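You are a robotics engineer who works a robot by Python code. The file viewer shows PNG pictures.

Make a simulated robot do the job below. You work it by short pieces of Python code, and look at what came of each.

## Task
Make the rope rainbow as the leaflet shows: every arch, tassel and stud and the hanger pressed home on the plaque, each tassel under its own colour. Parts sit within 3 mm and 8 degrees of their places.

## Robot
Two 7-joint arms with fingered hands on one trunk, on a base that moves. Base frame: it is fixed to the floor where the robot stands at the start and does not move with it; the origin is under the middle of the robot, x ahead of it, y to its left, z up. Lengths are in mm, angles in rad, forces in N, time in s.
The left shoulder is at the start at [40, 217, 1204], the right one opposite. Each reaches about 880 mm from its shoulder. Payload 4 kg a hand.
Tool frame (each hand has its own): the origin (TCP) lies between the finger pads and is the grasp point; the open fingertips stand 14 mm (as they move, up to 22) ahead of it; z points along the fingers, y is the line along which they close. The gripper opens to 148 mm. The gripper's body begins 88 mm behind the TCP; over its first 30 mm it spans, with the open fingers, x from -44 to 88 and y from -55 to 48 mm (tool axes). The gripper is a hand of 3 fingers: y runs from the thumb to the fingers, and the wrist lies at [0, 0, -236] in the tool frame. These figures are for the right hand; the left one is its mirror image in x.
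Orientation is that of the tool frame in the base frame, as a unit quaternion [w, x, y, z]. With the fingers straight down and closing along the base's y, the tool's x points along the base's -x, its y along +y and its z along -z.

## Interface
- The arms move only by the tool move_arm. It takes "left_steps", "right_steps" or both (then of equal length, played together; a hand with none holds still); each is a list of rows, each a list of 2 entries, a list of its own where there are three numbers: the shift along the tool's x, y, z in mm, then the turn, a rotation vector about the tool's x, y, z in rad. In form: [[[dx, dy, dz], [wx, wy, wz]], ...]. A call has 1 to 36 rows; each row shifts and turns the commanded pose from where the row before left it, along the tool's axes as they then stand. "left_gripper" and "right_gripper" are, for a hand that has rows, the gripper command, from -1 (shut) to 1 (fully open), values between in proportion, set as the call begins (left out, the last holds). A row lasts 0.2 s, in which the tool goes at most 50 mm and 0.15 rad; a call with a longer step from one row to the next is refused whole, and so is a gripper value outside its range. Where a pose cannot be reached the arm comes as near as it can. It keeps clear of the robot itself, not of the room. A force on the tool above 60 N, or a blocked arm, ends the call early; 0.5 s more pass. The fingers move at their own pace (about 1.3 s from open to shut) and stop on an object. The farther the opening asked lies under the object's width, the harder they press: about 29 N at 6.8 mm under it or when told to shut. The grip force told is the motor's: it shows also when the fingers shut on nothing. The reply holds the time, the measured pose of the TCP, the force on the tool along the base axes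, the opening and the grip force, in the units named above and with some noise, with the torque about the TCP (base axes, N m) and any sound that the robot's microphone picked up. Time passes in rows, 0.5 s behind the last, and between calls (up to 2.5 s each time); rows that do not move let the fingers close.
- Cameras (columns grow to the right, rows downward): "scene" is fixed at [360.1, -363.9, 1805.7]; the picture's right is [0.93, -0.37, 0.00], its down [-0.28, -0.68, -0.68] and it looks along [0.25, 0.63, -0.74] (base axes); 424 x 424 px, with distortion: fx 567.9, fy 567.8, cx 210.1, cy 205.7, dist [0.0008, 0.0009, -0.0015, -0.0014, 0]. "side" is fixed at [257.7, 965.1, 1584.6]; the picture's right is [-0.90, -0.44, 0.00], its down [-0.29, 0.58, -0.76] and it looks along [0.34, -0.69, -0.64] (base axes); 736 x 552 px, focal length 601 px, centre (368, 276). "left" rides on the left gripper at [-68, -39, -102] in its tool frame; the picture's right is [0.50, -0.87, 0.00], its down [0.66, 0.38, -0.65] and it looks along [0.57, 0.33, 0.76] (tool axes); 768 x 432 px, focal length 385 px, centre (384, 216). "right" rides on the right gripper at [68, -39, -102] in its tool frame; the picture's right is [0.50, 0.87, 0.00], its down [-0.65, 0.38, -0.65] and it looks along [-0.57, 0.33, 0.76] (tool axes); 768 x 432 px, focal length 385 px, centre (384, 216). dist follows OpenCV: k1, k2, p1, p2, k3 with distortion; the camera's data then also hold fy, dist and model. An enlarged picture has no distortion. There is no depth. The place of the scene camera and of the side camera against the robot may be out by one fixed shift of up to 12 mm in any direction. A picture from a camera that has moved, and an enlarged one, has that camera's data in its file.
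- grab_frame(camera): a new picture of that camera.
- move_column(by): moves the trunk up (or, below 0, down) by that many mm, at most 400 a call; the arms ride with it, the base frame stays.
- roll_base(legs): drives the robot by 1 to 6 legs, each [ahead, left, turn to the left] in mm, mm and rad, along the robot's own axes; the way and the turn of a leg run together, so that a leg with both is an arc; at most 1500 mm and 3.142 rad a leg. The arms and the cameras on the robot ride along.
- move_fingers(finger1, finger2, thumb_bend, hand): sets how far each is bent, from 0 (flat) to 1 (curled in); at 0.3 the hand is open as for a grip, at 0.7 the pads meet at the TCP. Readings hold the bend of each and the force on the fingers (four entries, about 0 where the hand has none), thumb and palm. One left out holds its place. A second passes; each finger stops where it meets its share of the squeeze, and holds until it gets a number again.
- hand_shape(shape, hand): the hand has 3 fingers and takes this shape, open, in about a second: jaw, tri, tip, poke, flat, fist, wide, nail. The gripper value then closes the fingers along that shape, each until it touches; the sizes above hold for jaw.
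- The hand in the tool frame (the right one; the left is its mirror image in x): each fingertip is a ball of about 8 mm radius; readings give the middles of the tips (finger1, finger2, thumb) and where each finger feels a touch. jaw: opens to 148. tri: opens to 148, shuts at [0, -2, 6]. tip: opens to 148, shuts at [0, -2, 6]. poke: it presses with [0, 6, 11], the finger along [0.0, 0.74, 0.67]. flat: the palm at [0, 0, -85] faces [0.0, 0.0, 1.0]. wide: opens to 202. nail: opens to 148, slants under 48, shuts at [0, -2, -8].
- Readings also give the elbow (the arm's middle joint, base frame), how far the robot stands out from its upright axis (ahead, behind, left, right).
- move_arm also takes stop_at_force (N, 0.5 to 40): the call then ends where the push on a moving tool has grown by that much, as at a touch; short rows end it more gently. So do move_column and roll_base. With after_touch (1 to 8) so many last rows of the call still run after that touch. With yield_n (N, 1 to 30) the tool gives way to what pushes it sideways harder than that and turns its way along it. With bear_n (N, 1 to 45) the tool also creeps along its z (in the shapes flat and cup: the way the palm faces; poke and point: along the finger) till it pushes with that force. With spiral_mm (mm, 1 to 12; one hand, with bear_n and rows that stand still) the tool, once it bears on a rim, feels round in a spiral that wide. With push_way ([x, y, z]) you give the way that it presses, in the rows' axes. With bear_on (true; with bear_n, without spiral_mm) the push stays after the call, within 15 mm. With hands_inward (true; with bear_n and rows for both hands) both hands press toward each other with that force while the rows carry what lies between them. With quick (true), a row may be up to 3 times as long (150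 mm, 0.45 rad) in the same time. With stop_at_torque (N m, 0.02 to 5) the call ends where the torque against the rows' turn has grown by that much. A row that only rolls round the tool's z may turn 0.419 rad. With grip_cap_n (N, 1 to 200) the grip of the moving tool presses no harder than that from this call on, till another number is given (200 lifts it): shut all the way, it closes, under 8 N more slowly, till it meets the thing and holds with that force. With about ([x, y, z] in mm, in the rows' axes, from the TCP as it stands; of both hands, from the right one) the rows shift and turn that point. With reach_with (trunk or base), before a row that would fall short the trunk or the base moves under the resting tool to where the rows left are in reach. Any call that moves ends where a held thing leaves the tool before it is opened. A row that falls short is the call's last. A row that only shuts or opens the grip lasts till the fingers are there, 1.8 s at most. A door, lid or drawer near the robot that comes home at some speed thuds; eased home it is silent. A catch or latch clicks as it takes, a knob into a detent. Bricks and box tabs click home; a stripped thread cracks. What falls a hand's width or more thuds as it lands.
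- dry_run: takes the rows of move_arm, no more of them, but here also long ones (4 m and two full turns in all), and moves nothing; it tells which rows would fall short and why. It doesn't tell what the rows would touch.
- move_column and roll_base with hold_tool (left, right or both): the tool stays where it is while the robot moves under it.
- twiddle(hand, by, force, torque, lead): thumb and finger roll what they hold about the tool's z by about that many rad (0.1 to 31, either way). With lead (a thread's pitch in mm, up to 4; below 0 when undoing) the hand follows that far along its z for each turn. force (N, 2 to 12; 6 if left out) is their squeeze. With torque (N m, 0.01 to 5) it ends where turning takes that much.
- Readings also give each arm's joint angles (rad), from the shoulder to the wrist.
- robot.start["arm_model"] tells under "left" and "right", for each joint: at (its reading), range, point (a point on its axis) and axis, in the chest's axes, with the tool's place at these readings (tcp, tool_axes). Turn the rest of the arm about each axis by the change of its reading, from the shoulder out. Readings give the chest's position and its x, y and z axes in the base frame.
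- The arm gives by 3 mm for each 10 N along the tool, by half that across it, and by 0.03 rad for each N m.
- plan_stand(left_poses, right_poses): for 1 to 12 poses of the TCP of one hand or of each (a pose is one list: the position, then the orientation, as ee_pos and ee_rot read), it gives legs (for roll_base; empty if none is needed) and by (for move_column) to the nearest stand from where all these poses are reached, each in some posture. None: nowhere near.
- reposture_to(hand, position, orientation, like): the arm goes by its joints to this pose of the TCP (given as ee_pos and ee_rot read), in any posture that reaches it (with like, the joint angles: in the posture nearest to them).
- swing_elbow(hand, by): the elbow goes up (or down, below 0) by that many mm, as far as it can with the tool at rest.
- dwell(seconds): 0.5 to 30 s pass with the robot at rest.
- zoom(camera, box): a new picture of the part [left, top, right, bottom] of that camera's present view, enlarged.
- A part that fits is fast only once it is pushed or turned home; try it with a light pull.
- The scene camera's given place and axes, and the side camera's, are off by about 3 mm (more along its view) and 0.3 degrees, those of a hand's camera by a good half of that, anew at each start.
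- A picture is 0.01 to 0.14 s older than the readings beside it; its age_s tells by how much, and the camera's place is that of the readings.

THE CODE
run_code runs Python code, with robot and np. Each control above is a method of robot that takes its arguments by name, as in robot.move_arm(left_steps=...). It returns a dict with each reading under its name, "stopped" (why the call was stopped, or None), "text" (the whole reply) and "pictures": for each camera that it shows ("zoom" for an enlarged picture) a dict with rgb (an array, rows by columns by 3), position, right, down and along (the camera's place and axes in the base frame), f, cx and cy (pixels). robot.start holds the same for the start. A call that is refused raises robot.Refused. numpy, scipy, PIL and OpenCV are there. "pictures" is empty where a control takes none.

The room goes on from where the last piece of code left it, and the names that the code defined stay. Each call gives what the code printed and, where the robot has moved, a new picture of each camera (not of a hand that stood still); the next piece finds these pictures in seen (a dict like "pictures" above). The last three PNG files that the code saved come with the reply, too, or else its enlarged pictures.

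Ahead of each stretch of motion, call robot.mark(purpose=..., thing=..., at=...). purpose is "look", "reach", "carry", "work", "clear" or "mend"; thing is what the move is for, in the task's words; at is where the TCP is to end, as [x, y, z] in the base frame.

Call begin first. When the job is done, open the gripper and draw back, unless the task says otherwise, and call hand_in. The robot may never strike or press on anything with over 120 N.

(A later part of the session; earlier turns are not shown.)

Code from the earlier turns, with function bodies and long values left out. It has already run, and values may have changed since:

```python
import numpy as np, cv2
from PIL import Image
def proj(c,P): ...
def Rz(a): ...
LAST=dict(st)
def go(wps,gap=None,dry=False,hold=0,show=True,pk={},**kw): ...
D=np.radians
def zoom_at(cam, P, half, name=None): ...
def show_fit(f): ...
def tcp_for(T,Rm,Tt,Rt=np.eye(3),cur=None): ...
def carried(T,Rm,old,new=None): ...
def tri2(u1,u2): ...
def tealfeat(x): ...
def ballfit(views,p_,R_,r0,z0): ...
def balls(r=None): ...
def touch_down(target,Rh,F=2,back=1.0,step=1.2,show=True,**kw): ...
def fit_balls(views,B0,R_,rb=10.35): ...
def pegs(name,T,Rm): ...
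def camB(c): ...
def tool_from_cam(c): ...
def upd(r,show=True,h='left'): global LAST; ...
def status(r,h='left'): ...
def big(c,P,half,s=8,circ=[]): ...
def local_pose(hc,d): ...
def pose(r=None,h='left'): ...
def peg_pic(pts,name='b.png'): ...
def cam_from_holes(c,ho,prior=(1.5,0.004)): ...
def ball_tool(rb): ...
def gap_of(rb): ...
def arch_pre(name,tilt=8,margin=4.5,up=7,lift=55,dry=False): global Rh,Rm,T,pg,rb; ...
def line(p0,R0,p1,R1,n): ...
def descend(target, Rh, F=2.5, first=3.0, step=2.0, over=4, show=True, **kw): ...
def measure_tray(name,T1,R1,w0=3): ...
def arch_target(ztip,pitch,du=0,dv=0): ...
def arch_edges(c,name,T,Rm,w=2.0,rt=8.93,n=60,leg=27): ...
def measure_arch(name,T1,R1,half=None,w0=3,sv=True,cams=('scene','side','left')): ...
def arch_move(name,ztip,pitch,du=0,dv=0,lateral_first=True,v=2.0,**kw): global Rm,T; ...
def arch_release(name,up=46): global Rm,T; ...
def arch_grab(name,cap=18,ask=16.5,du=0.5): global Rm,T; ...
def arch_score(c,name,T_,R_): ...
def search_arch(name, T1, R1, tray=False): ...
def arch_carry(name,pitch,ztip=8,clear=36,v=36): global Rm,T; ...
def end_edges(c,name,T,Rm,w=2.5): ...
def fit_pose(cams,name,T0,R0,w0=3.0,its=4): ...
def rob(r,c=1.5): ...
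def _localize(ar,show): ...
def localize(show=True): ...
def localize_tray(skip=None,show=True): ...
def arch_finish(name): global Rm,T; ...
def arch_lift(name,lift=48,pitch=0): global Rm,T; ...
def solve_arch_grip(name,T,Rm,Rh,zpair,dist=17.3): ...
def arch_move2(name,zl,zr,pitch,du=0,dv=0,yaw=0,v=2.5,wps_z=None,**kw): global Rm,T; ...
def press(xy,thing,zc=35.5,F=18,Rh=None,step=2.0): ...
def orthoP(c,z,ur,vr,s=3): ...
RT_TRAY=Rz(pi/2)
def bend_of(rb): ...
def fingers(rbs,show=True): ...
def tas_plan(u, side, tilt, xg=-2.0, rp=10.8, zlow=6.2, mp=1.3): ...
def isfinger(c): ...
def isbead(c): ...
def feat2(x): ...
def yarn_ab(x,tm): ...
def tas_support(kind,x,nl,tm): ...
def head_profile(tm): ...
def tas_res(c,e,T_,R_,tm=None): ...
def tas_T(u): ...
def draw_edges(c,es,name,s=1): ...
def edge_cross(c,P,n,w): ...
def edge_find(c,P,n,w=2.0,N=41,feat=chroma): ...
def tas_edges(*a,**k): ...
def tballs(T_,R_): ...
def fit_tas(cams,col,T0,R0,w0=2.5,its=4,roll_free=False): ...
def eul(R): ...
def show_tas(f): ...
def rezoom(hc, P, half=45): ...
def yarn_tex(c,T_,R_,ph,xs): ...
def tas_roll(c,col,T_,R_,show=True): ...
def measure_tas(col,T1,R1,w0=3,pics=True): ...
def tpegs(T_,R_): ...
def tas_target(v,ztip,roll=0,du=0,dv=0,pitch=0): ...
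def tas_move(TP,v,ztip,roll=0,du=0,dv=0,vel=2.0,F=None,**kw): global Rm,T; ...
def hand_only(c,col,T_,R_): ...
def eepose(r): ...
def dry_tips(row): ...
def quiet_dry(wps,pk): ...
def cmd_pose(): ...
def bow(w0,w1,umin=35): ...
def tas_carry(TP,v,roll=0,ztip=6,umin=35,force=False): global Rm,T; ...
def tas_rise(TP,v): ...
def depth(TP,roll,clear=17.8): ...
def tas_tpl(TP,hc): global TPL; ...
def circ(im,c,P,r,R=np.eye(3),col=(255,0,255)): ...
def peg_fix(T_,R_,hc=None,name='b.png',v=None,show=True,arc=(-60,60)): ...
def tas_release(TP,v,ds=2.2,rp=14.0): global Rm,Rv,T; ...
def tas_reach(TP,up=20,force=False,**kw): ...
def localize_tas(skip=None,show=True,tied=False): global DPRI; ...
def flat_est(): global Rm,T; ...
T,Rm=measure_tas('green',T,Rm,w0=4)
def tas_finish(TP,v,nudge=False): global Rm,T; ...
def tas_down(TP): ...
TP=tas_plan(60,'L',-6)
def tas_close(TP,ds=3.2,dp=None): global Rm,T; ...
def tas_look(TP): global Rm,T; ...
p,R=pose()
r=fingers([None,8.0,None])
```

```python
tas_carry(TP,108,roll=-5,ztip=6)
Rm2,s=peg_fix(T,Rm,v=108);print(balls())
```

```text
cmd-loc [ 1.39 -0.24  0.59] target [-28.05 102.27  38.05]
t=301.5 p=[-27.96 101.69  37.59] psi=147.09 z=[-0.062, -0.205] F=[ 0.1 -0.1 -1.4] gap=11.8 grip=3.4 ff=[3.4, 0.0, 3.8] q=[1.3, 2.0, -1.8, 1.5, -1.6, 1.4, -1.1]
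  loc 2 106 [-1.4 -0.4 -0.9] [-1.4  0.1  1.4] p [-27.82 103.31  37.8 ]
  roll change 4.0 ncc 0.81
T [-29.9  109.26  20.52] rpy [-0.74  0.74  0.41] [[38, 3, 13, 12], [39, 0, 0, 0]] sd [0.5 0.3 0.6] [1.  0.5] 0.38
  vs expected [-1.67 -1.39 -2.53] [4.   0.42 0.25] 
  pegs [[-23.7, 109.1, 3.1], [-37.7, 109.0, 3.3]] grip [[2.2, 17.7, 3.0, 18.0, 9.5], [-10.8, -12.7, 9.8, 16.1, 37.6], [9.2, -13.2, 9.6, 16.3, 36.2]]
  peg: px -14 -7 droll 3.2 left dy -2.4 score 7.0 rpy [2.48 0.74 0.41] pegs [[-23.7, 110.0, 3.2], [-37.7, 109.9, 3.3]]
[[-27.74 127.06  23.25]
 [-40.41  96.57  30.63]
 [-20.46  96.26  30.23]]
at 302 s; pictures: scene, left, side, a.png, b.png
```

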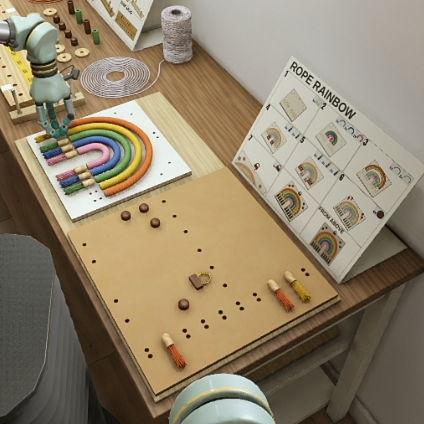

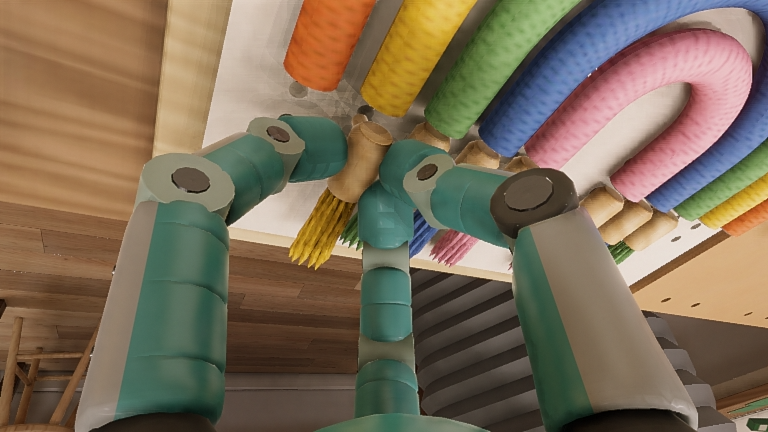

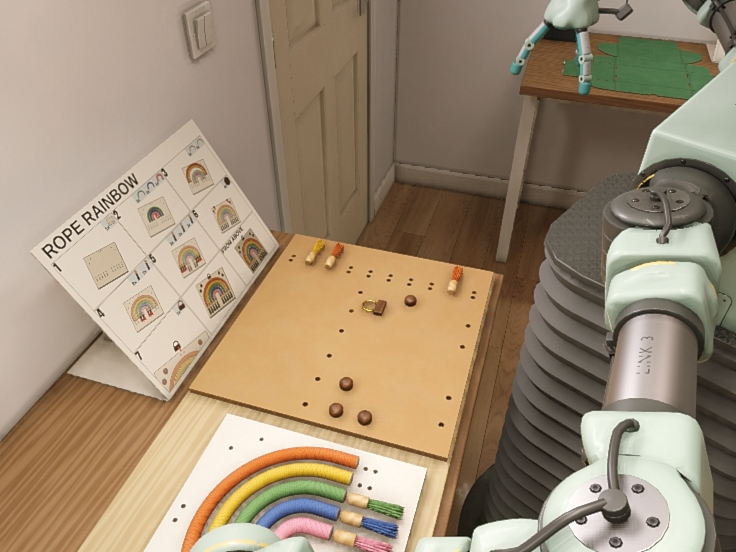

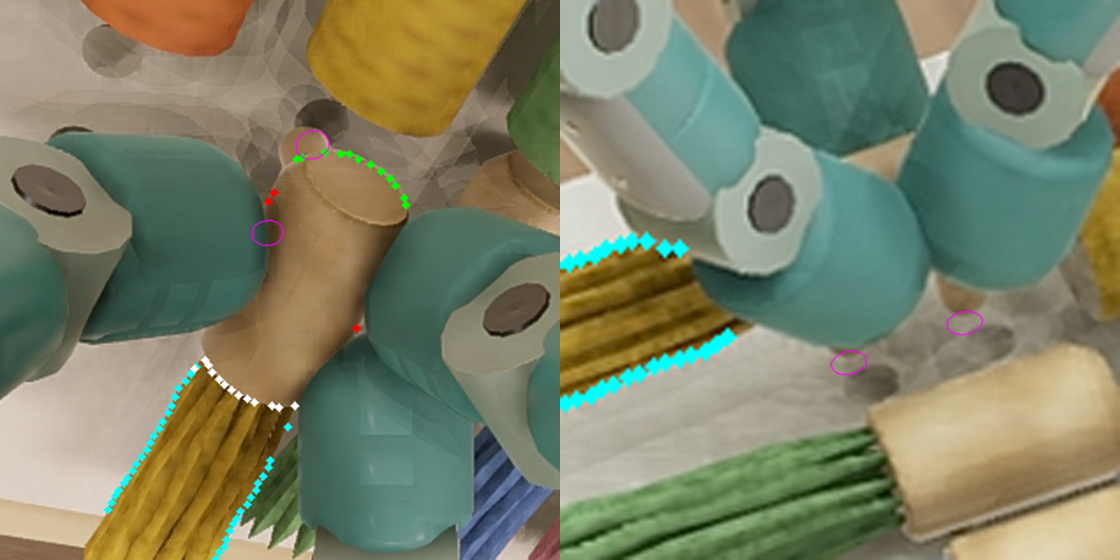

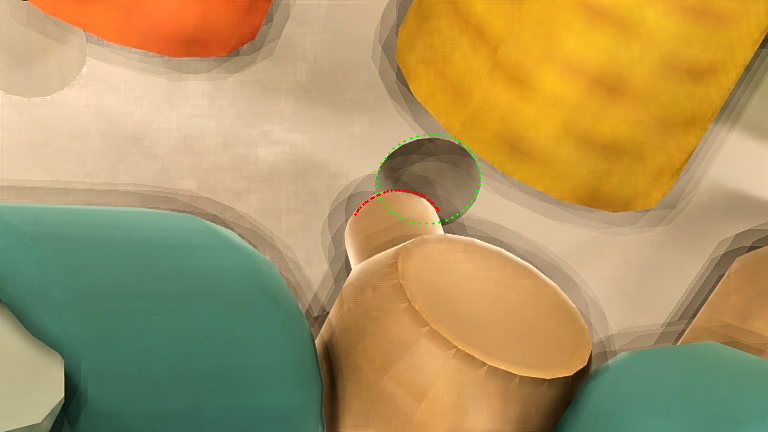

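```python
hc=localize();T,Rm=measure_tas('yellow',T,Rm2,w0=2.5);Rm2,s=peg_fix(T,Rm,v=108)
def peg_scene(T_,R_,v,name='c.png'):
    P=tpegs(T_,R_);c=zoom_at('scene',P.mean(0),20)
    x0,y0=proj(c,P.mean(0));S=8;h=50;x0=int(x0)-h;y0=int(y0)-h//2-8
    im=cv2.resize(c['rgb'][y0:y0+h+16,x0:x0+2*h],None,fx=S,fy=S,interpolation=cv2.INTER_CUBIC)
    im=np.clip((im.astype(float)-im.mean())*1.5+135,0,255).astype(np.uint8)
    def cc(Pc,r,R,col):
        for t in np.linspace(0,2*np.pi,30,endpoint=False):
            u=(np.array(proj(c,np.asarray(Pc)+R@[r*np.cos(t),r*np.sin(t),0]))-[x0,y0]+0.5)*S-0.5;cv2.circle(im,(int(round(u[0])),int(round(u[1]))),1,col,-1)
    for Pc in P: cc(Pc,2.0,R_,(255,0,255));cc(Pc+R_@[0,0,1.3],2.9,R_,(255,0,0))
    for U in(-22,-36): cc([U,v,0],3.3,np.eye(3),(0,255,0))
    Image.fromarray(im).save(name)
    J=np.array([np.array(proj(c,P[0]+e))-proj(c,P[0]) for e in np.eye(3)])*S;print('px per mm U,V,z',J.round(1).tolist(),'ray to hand cam',((hc['position']-P[0])/(hc['position']-P[0])[2]).round(2))
peg_scene(T,Rm2,108)
```

```text
loc 2 104 [-1.3 -0.4 -1. ] [-1.4  0.1  1.5] p [-27.79 103.32  37.8 ]
  loc 2 104 [-1.3 -0.5 -1. ] [-1.4  0.   1.5] p [-27.77 103.31  37.8 ]
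  roll change -3.0 ncc 0.78
T [-29.93 109.32  20.35] rpy [-0.52  0.88  0.53] [[38, 2, 12, 12], [39, 0, 0, 0]] sd [0.5 0.3 0.6] [0.9 0.6] 0.39
  vs expected [-0.03  0.06 -0.17] [-3.    0.12  0.16] 
  pegs [[-23.8, 109.2, 3.0], [-37.8, 109.1, 3.2]] grip [[2.3, 17.7, 3.1, 18.0, 9.9], [-10.7, -12.7, 10.0, 16.2, 38.1], [9.2, -13.2, 9.9, 16.5, 36.8]]
  peg: px -11 -5 droll 2.5 left dy -1.4 score 7.0 rpy [2.01 0.88 0.53] pegs [[-23.8, 110.0, 3.0], [-37.8, 109.9, 3.2]]
px per mm U,V,z [[18.1, -6.4], [-6.8, -10.9], [-3.6, -14.5]] ray to hand cam [0.59 0.4  1.  ]
at 302 s; pictures: a.png, b.png, c.png
```

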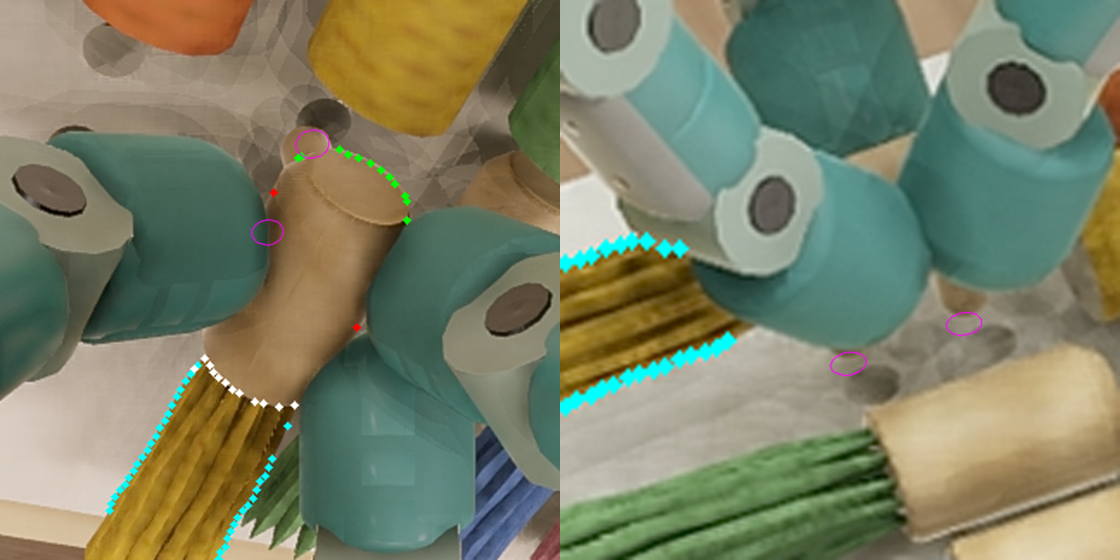

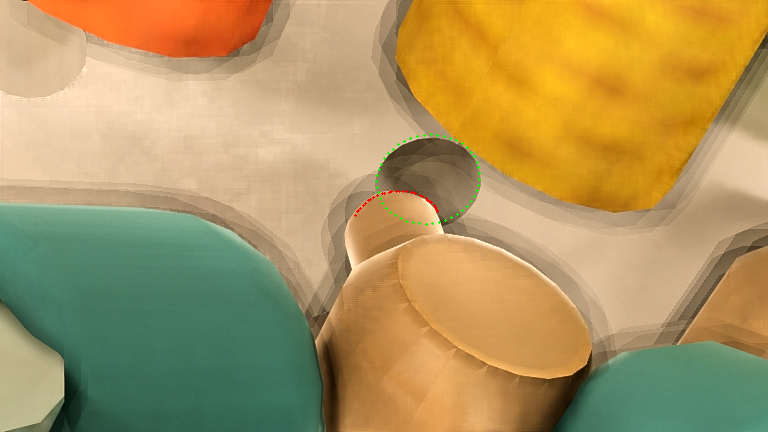

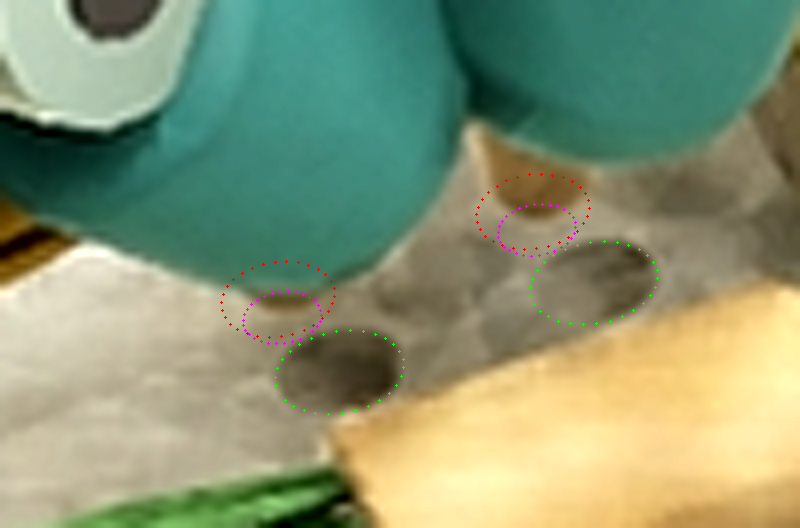

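```python
T=T+np.array([0.85,0.58,1.45]);Rm=Rm2
tas_move(TP,108,-5.5,roll=-2.0,dv=0.3,F=2.5,vel=2.0);print(balls())
```

```text
move [ 0.38  0.13 -9.57] [-4.  -0.9 -0.5]
t=303.1 p=[-27.27 101.71  34.52] psi=146.76 z=[-0.042, -0.274] F=[-0.1  0.2  0.7] gap=12.2 grip=1.2 ff=[2.7, 0.0, 0.0] q=[1.4, 2.0, -1.8, 1.5, -1.6, 1.4, -1.3]
   >> stopped in row 6 (left hand): the force on the tool changed by as much as was asked; the commanded pose now lies on the row's line, as far along as the tool got
  loc 1 84 [-3.3 -0.8 -0.9] [-1.3  0.2  0.8] p [-27.74 104.85  33.97]
  roll change -3.0 ncc 0.75
T [-27.02 108.61  16.37] rpy [-5.11  2.28 -5.03] [[40, 3, 15, 14], [35, 0, 0, 0]] sd [0.4 0.3 0.6] [0.9 0.6] 0.31
  vs expected [ 1.56 -1.75 -1.11] [-3.07  2.73 -5.04] 
  pegs [[-21.5, 106.6, -1.1], [-35.4, 107.8, -0.5]] grip [[0.5, 17.1, 2.0, 17.2, 6.8], [-10.6, -12.6, 9.7, 15.9, 37.6], [9.9, -13.1, 10.7, 17.0, 39.3]]
[[-25.03 125.73  16.85]
 [-38.22  97.86  27.58]
 [-17.73  95.64  27.83]]
at 303 s; pictures: scene, left, side, a.png
```

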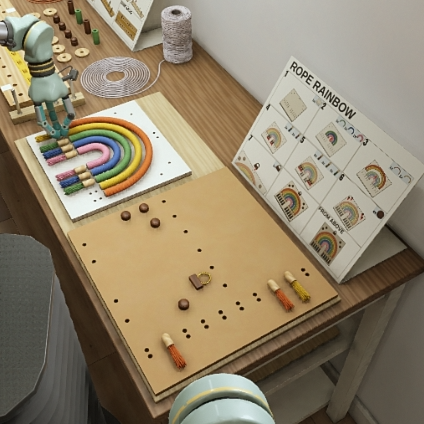

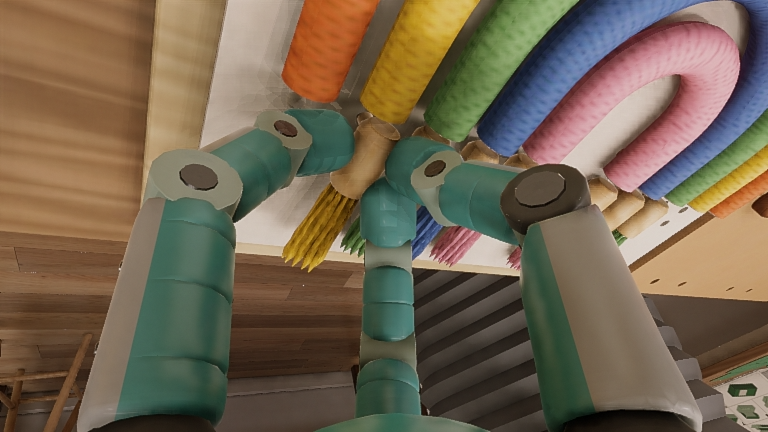

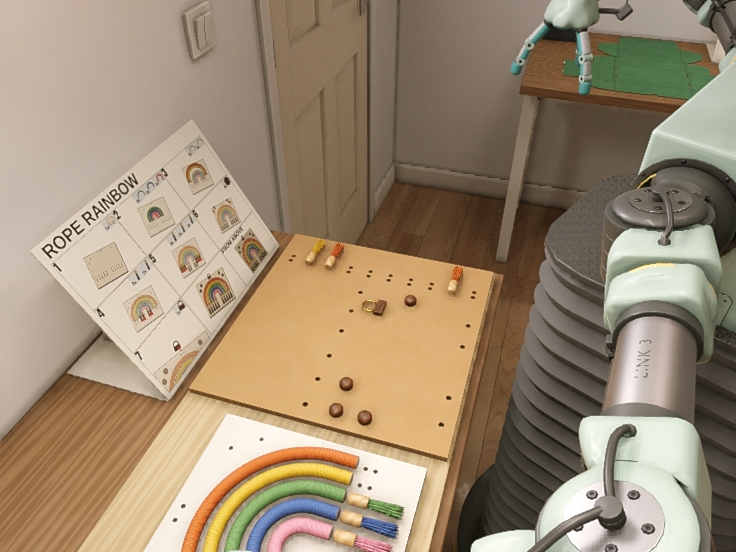

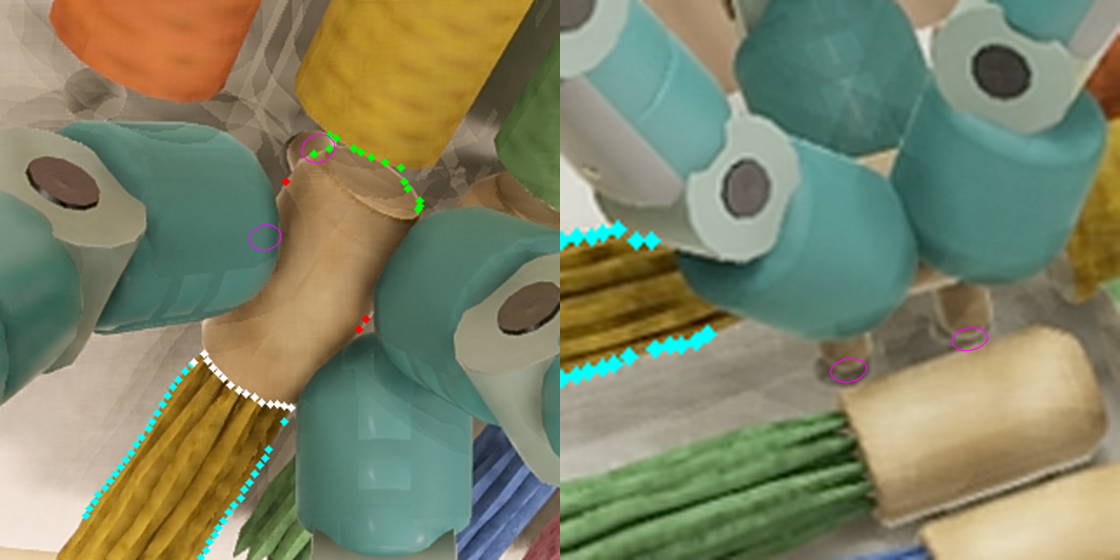

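```python
print(LAST['left_fingertips'],LAST.get('left_touch'),LAST['left_contact_force'])
Rm2,s=peg_fix(T,Rm,v=108);peg_scene(T,Rm2,108)
hc=localize();z=rezoom(hc,[-28,108,5],30);im=z['rgb'].copy()
for U in(-22,-36):
    for V in(108,134): circ(im,z,[U,V,0],3.3,col=(0,255,0))
Image.fromarray(im).save('a.png')
```

```text
[[-19.5, 9.5, 7.1], [6.9, 4.0, 5.0], [0.2, -9.3, 4.5]] [[-14.6, 5.9, 8.8], None, None] [-0.1, 0.2, 0.7]
  peg: px -16 -2 droll 3.9 left dy 4.8 score 6.1 rpy [-1.25  2.28 -5.03] pegs [[-21.4, 107.7, -1.2], [-35.3, 109.0, -0.6]]
px per mm U,V,z [[17.8, -6.3], [-6.8, -10.7], [-3.5, -14.3]] ray to hand cam [0.55 0.41 1.  ]
  loc 1 83 [-3.2 -0.8 -0.9] [-1.5  0.2  0.8] p [-27.72 104.8   33.92]
at 303 s; pictures: b.png, c.png, a.png
```

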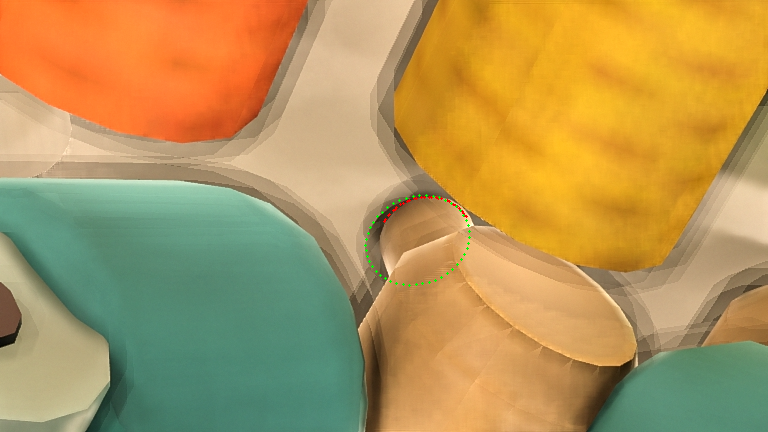

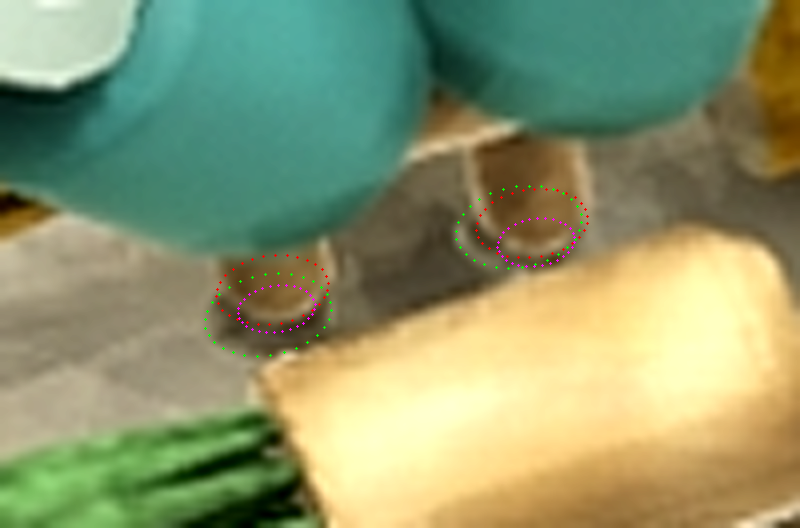

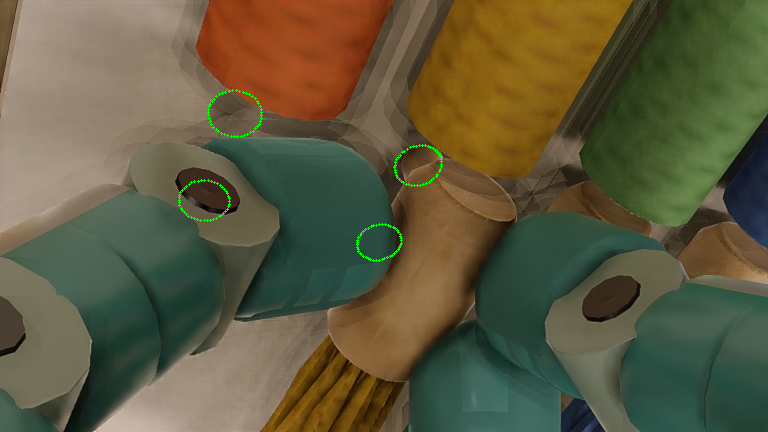

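```python
T=T+np.array([0.1,0.1,0.3]);Rm=Rm2
old=pose();P0=tpegs(T,Rm)[0];dR=Rz(D(5.5))
pt=np.array([-21.9,107.9,P0[2]-0.8])+dR@(old[0]-P0);Rt=dR@old[1];print(pt-old[0])
r=go([(pt,Rt)],pk=dict(v=1.2,w=0.03,acc=5,vend=1,vstart=1),stop_at_force=3)
localize(False);T1,R1=carried(T,Rm,old);T,Rm=measure_tas('yellow',T1,R1);Rm2,s=peg_fix(T,Rm,v=108);peg_scene(T,Rm2,108)
```

```text
[-0.31 -0.54 -0.8 ]
t=304.7 p=[-28.12 101.39  31.76] psi=152.17 z=[-0.023, -0.28] F=[-1.8 -0.2  0.5] gap=11.5 grip=3.1 ff=[2.8, 0.0, 2.9] q=[1.4, 2.0, -1.9, 1.5, -1.5, 1.4, -1.2]
  loc 2 90 [-1.8  0.1 -0.8] [-1.  -0.9  1. ] p [-28.8  103.4   32.01]
  roll change -1.5 ncc 0.72
T [-28.44 107.15  13.74] rpy [-2.96  1.06 -1.54] [[41, 4, 14, 14], [38, 0, 0, 0]] sd [0.4 0.3 0.5] [0.9 0.6] 0.32
  vs expected [ 0.03 -0.19 -1.04] [-1.55 -1.65 -1.73] 
  pegs [[-22.4, 106.1, -3.7], [-36.4, 106.5, -3.4]] grip [[0.5, 16.7, 2.4, 16.9, 8.1], [-10.3, -12.8, 10.9, 16.9, 40.4], [9.3, -12.2, 9.8, 15.6, 38.7]]
  peg: px -9 17 droll 2.2 left dy 21.0 score 6.7 rpy [-0.74  1.06 -1.54] pegs [[-22.4, 106.8, -3.7], [-36.4, 107.1, -3.4]]
px per mm U,V,z [[17.8, -6.3], [-6.7, -10.7], [-3.5, -14.2]] ray to hand cam [0.57 0.48 1.  ]
at 305 s; pictures: scene, left, side, a.png, b.png, c.png
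```

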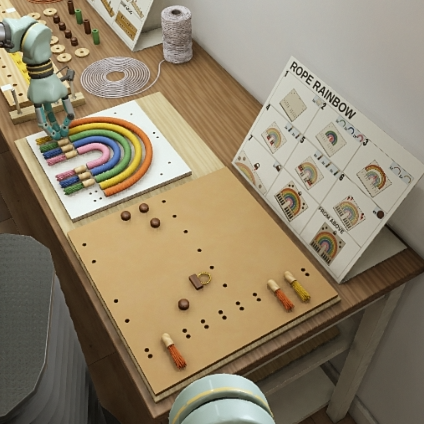

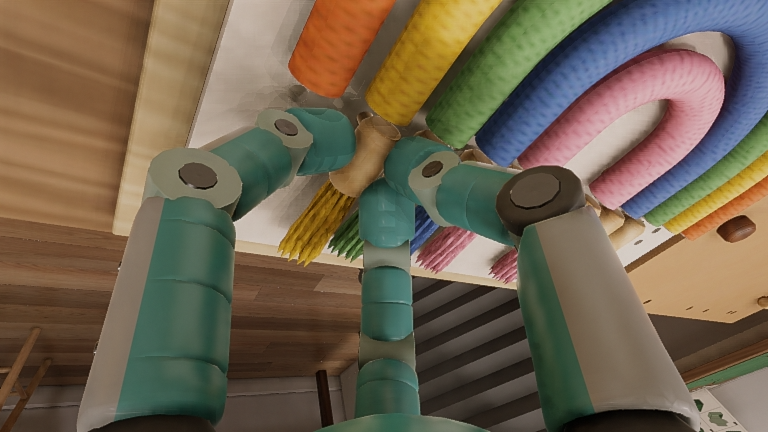

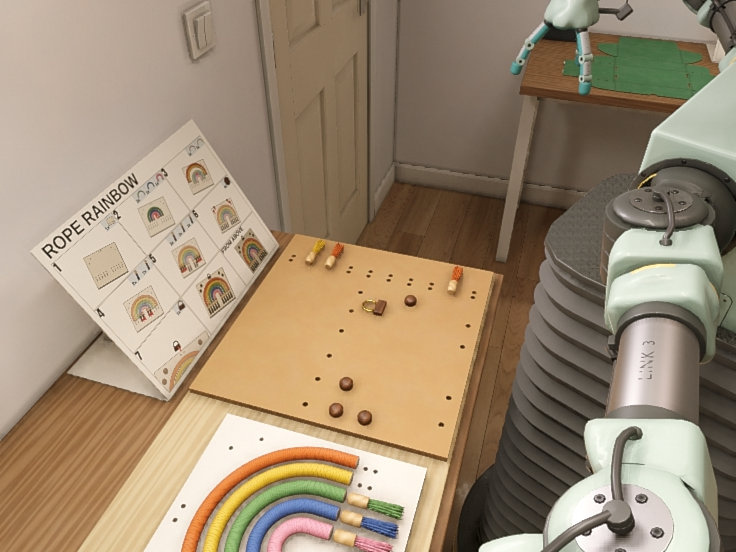

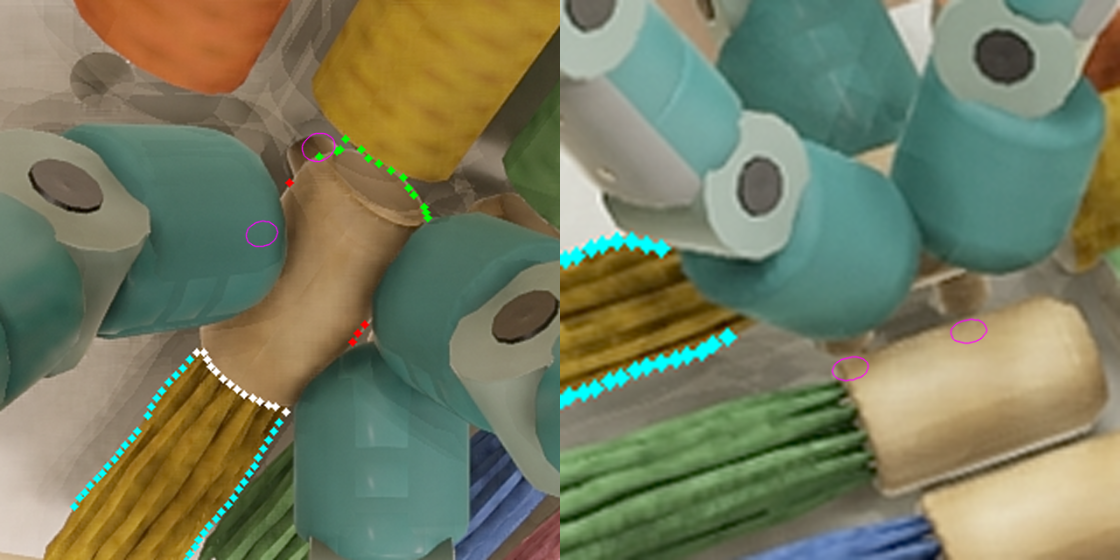

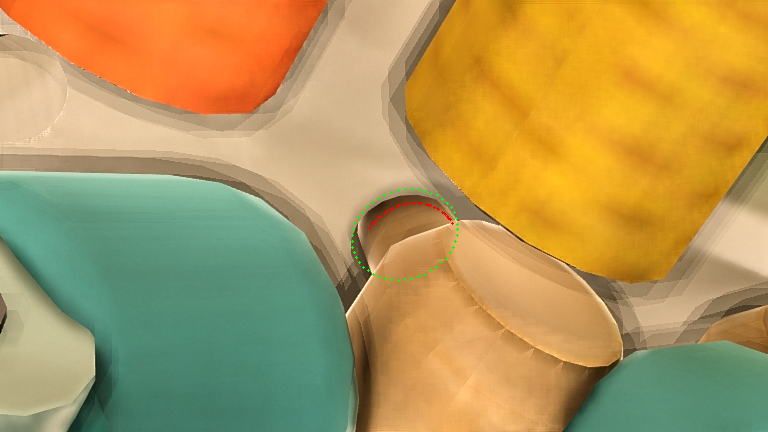

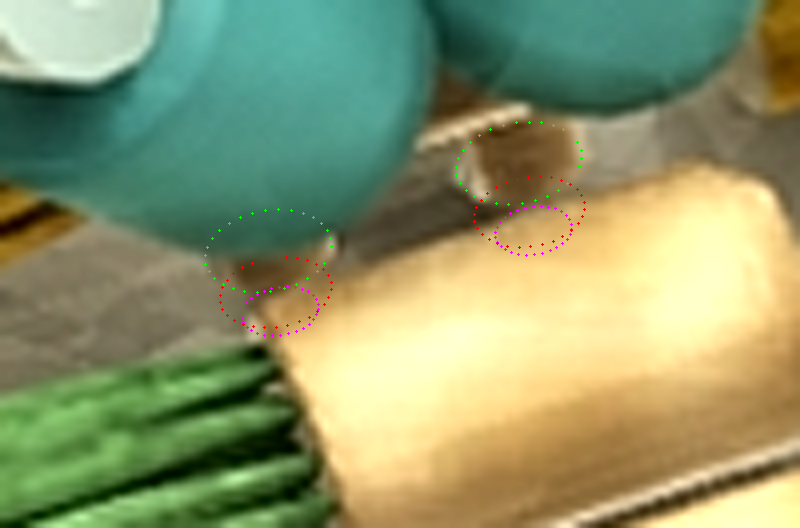

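```python
old=pose();Rm=Rm2
r=go([(old[0]+[0,0.5,-3.2],old[1])],pk=dict(v=1.6,acc=5,vend=1.5,vstart=1.5),stop_at_force=3)
localize(False);T1,R1=carried(T,Rm,old);T,Rm=measure_tas('yellow',T1,R1);print(balls())
if T[2]<13:
    tas_release(TP,108,ds=2.6,rp=13.3)
    if T[2]<10 and abs(T[1]-108)<2: tas_finish(TP,108)
```

```text
t=305.9 p=[-27.31 102.89  28.55] psi=152.21 z=[-0.022, -0.279] F=[-0.5 -0.3  0. ] gap=11.4 grip=3.2 ff=[2.6, 0.0, 3.4] q=[1.4, 2.0, -1.9, 1.5, -1.5, 1.4, -1.2]
  loc 2 86 [-1.5  0.6 -0.2] [-1.6 -0.1  0.7] p [-28.5  104.04  28.95]
  roll change -2.5 ncc 0.73
T [-28.31 107.46  10.57] rpy [-3.28  2.47 -1.85] [[40, 3, 12, 14], [38, 0, 0, 0]] sd [0.4 0.4 0.6] [0.9 0.6] 0.38
  vs expected [-0.18 -0.34 -0.09] [-2.47  1.52 -0.35] 
  pegs [[-22.7, 106.3, -7.0], [-36.7, 106.7, -6.4]] grip [[1.7, 17.2, 2.8, 17.4, 9.3], [-10.4, -12.6, 10.7, 16.6, 40.3], [9.3, -11.9, 10.1, 15.6, 40.3]]
[[-25.95 124.71  12.32]
 [-38.56  95.79  22.43]
 [-18.9   95.88  20.89]]
t=306.7 p=[-27.26 102.91  28.39] psi=152.21 z=[-0.021, -0.279] F=[-0.3 -0.1 -0.2] gap=16.7 grip=0.1 ff=[0.0, 0.1, 0.1] q=[1.4, 2.0, -1.9, 1.5, -1.5, 1.4, -1.2]
[[-22.7, 11.3, 6.6], [9.3, 6.0, 6.0], [-0.3, -11.7, 6.4]]
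  loc 3 80 [-1.6  0.5 -0.2] [-2.  -0.3  0.8] p [-28.46 104.23  28.7 ]
  roll change -3.0 ncc 0.77
T [-28.47 107.73   7.83] rpy [-4.62  0.24 -0.07] [[40, 17, 14, 11], [35, 5, 0, 0]] sd [0.2 0.1 0.2] [0.4 0.3] 0.37
  vs expected [-0.06 -0.   -1.55] [-3.01 -0.96  0.9 ] 
  pegs [[-22.1, 106.3, -9.4], [-36.1, 106.3, -9.4]] grip [[0.6, 20.8, 4.8, 21.4, 13.0], [-12.8, -13.9, 12.9, 19.0, 42.7], [13.1, -14.0, 12.0, 18.4, 40.6]]
t=308.5 p=[-29.91 103.5   43.23] psi=149.84 z=[0.003, -0.002] F=[-0.3  0.1 -0.3] gap=16.8 grip=0.1 ff=[0.0, 0.1, 0.0] q=[1.2, 2.1, -1.7, 1.8, -1.9, 1.3, -0.8]
  loc 3 145 [-0.9  0.3  0.1] [-0.8  0.   0.8] p [-30.69 104.12  43.35]
  roll change -3.0 ncc 0.88
T [-28.46 107.76   7.83] rpy [-3.    0.21 -0.06] [[36, 24, 13, 15], [39, 18, 8, 8]] sd [0.1 0.1 0.2] [0.4 0.2] 0.39
  vs expected [ 0.04 -0.24 -0.37] [-3.    0.21 -0.06] 
  pegs [[-22.1, 106.9, -9.5], [-36.1, 106.9, -9.4]] grip [[-2.7, 22.4, 26.8, 35.0, 50.1], [-15.0, -11.7, 25.4, 27.9, 65.2], [10.8, -12.3, 25.1, 27.9, 63.9]]
t=311.0 p=[-28.72 104.98  34.79] psi=150.35 z=[-0.007, 0.001] F=[-1.3 -0.5  5.2] gap=0.0 grip=14.4 ff=[0.0, 0.0, 0.1] q=[1.3, 2.0, -1.8, 1.8, -1.9, 1.3, -0.8]
   >> heard: snap
   >> stopped in row 10 (left hand): the force on the tool changed by as much as was asked; the commanded pose now lies on the row's line, as far along as the tool got
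SNAP True
at 311 s; pictures: scene, left, side, a.png
```

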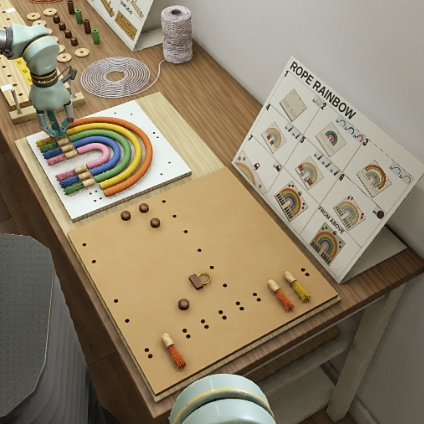

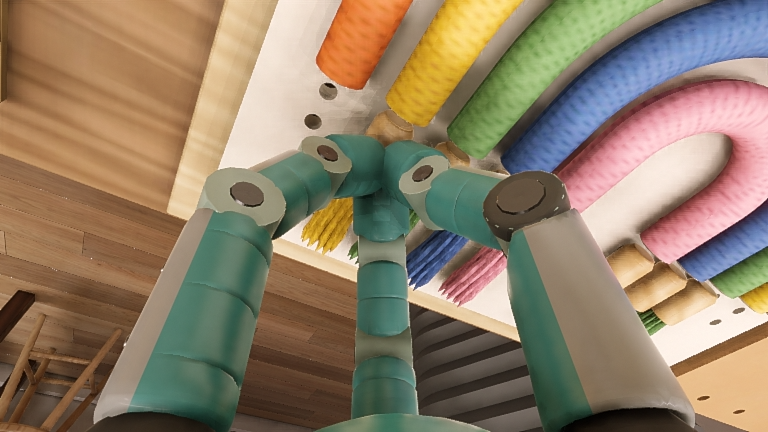

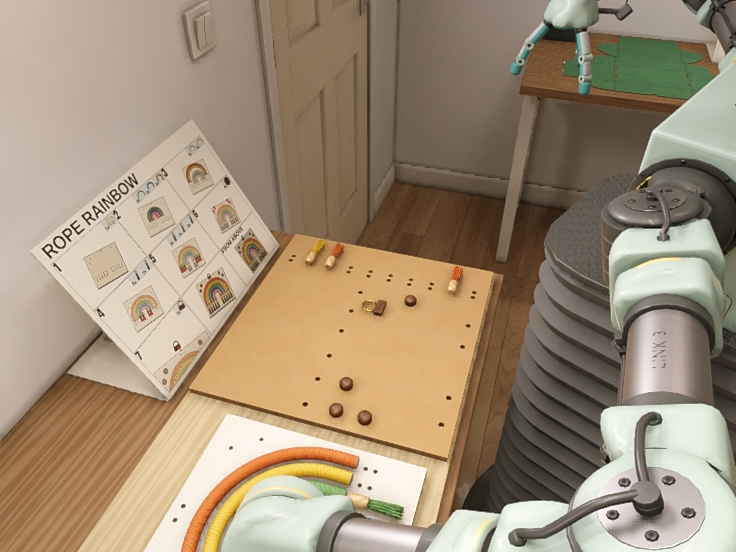

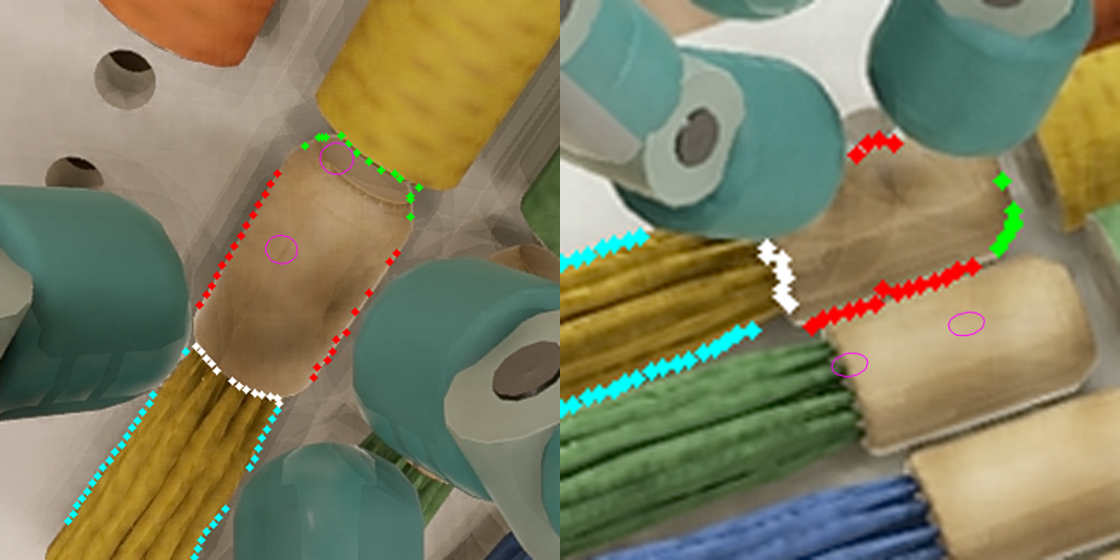

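```python
TP=tas_plan(220,'R',-6)
if tas_reach(TP):
    if tas_down(TP): tas_close(TP,ds=3.2)
```

```text
t=316.5 p=[ 209.59 -536.51   40.14] psi=179.96 z=[-0.103, 0.002] F=[-0.1 -0.1  0. ] gap=17.0 grip=0.1 ff=[0.1, 0.1, 0.0] q=[1.4, 0.4, -1.5, 0.9, -2.3, 1.9, 0.4]
[[-8.3, 3.8, 6.4], [8.0, 4.7, 6.1], [-0.3, -28.1, 6.3]] [0.7, 0.69, 0.59]
  loc 71 [-0.1  0.4  0.8] [-0.4  0.  -0.4] p [ 209.05 -537.14   40.08]
  err [-0.44  1.36  1.35] [[10.5, 17.4, 26.0, 31.3, 56.2], [-11.5, 18.3, 26.3, 32.0, 55.2], [-0.3, -19.3, 22.3, 29.4, 49.1]]
T [ 220.08 -536.53    5.12] rpy [ 0.   -0.32 89.94] [[25, 17, 2, 15], [30, 5, 4, 2]] sd [0.1 0.2 0.3] [0.7 0.3] 0.27
t=320.9 p=[ 211.27 -539.65   20.87] psi=180.00 z=[-0.108, -0.004] F=[ 0.1 -0.1  0.1] gap=18.7 grip=0.1 ff=[0.0, 0.0, 0.1] q=[1.3, 0.3, -1.4, 0.9, -2.3, 1.9, 0.4]
   >> a touch in row 10; it went on from row 12
  loc 85 [-0.6  0.1  0.9] [ 0.  -0.6 -0.4] p [ 210.27 -539.87   20.42]
[[7.8, 16.2, 6.3, 17.4, 21.2], [-13.9, 17.3, 6.5, 18.5, 20.5], [-3.7, -20.9, 3.1, 21.1, 8.3]] None
t=322.2 p=[ 209.94 -539.36   20.87] psi=179.95 z=[-0.109, -0.003] F=[0.2 0.4 0.7] gap=11.7 grip=6.3 ff=[2.8, 3.7, 5.6] q=[1.3, 0.3, -1.4, 0.9, -2.3, 1.9, 0.4]
[[-6.3, 4.4, 6.9], [7.1, 5.3, 7.6], [0.2, -21.6, 6.9]] [0.7, 0.69, 0.63] [[-5.3, 1.2, 9.5], [6.5, 1.9, 9.7], [0.3, -15.8, 8.5]]
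  loc 29 [0.5 0.3 0.8] [-0.2  1.  -0.4] p [ 209.99 -540.33   20.42]
  roll change -4.5 ncc 0.87
T [ 217.7  -536.59    5.62] rpy [-4.5   0.3  88.82] [[2, 5, 3, 13], [24, 3, 0, 3]] sd [0.2 0.2 0.3] [1.  0.5] 0.63
[[5.0, 14.5, 6.3, 15.8, 23.4], [-14.1, 15.1, 5.7, 16.2, 20.6], [-3.7, -16.1, 0.5, 16.1, 1.7]]
at 322 s; pictures: scene, left, side, c.png, a.png, b.png
```

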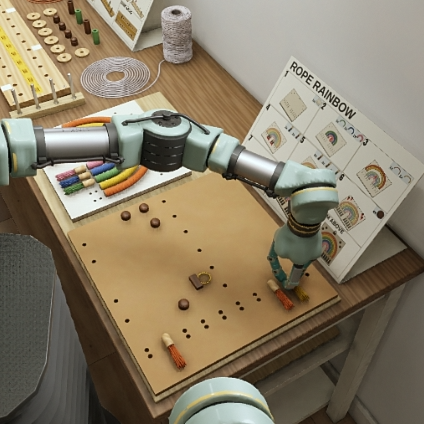

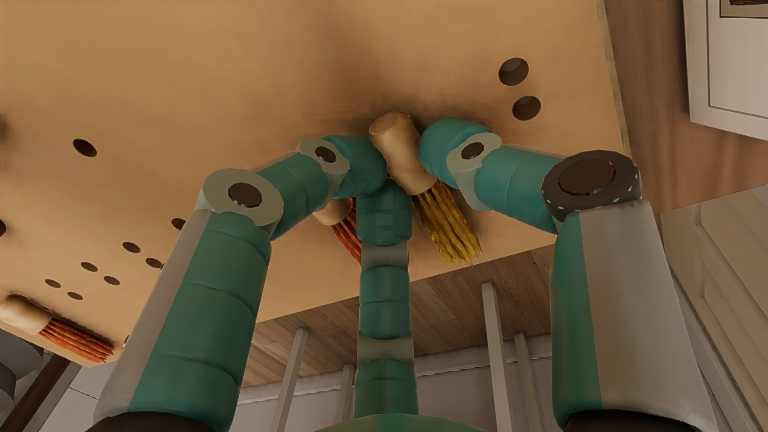

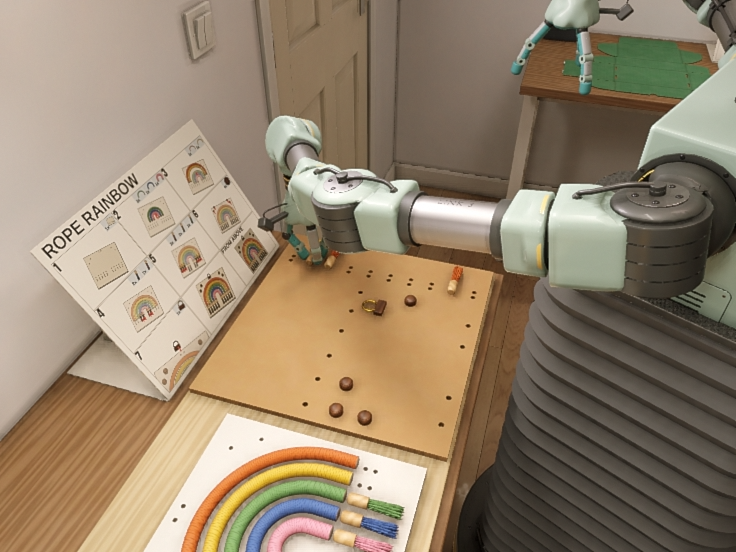

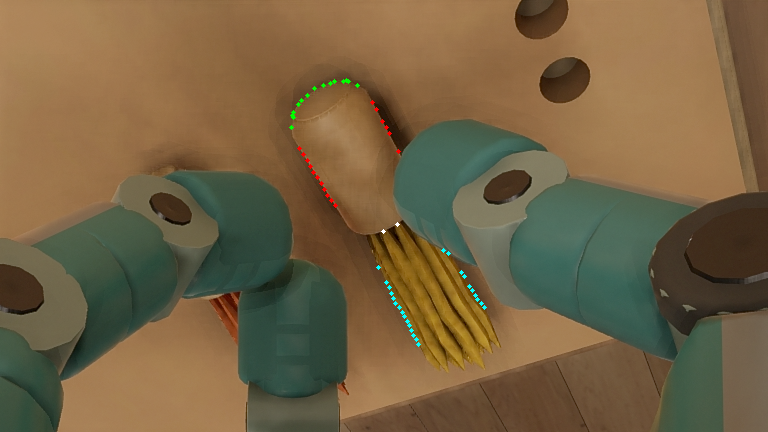

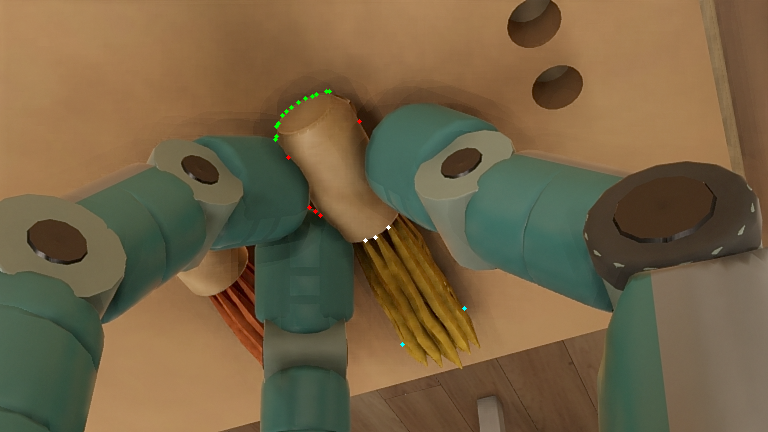

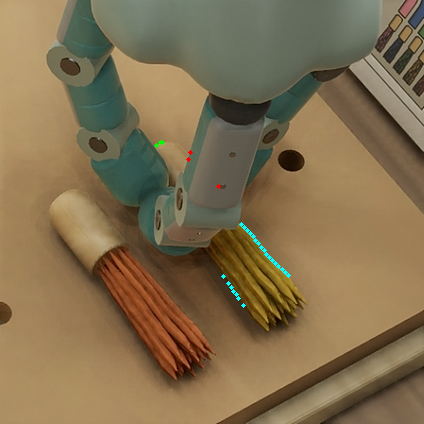

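```python
tas_carry(TP,-108,roll=4,ztip=6)
Rm2,s=peg_fix(T,Rm,v=-108);print(balls())
```

```text
cmd-loc [1.72 1.07 0.2 ] target [ -32.38 -103.85   39.  ]
t=327.5 p=[ -32.37 -104.13   39.26] psi=91.17 z=[0.0, 0.255] F=[ 0.3 -0.6 -0.8] gap=11.6 grip=5.4 ff=[2.5, 2.9, 4.5] q=[1.5, 1.7, -1.9, 2.4, -2.6, 1.9, -0.9]
  loc 2 104 [0.8 0.2 1.3] [-0.4  0.4 -0.5] p [ -33.7  -104.14   38.45]
  roll change -2.0 ncc 0.75
T [ -30.29 -108.91   21.13] rpy [ 2.01 -0.91  2.58] [[35, 6, 8, 15], [42, 5, 11, 0], [0, 2, 0, 0]] sd [0.2 0.2 0.3] [1.2 0.7] 0.58
  vs expected [-0.56  0.59 -1.6 ] [-2.03 -0.88  2.62] 
  pegs [[-23.6, -108.0, 3.9], [-37.6, -108.6, 3.7]] grip [[7.4, 12.8, 9.6, 15.9, 36.8], [-13.6, 14.5, 8.5, 16.8, 30.4], [-2.8, -17.3, 2.5, 17.5, 8.2]]
  peg: px 9 -5 droll -2.2 left dy -1.0 score 7.0 rpy [-0.15 -0.91  2.58] pegs [[-23.6, -108.7, 3.9], [-37.6, -109.3, 3.7]]
[[ -23.67  -96.19   31.25]
 [ -44.69  -95.35   29.92]
 [ -32.29 -126.41   22.97]]
at 327 s; pictures: scene, left, side, a.png, b.png
```

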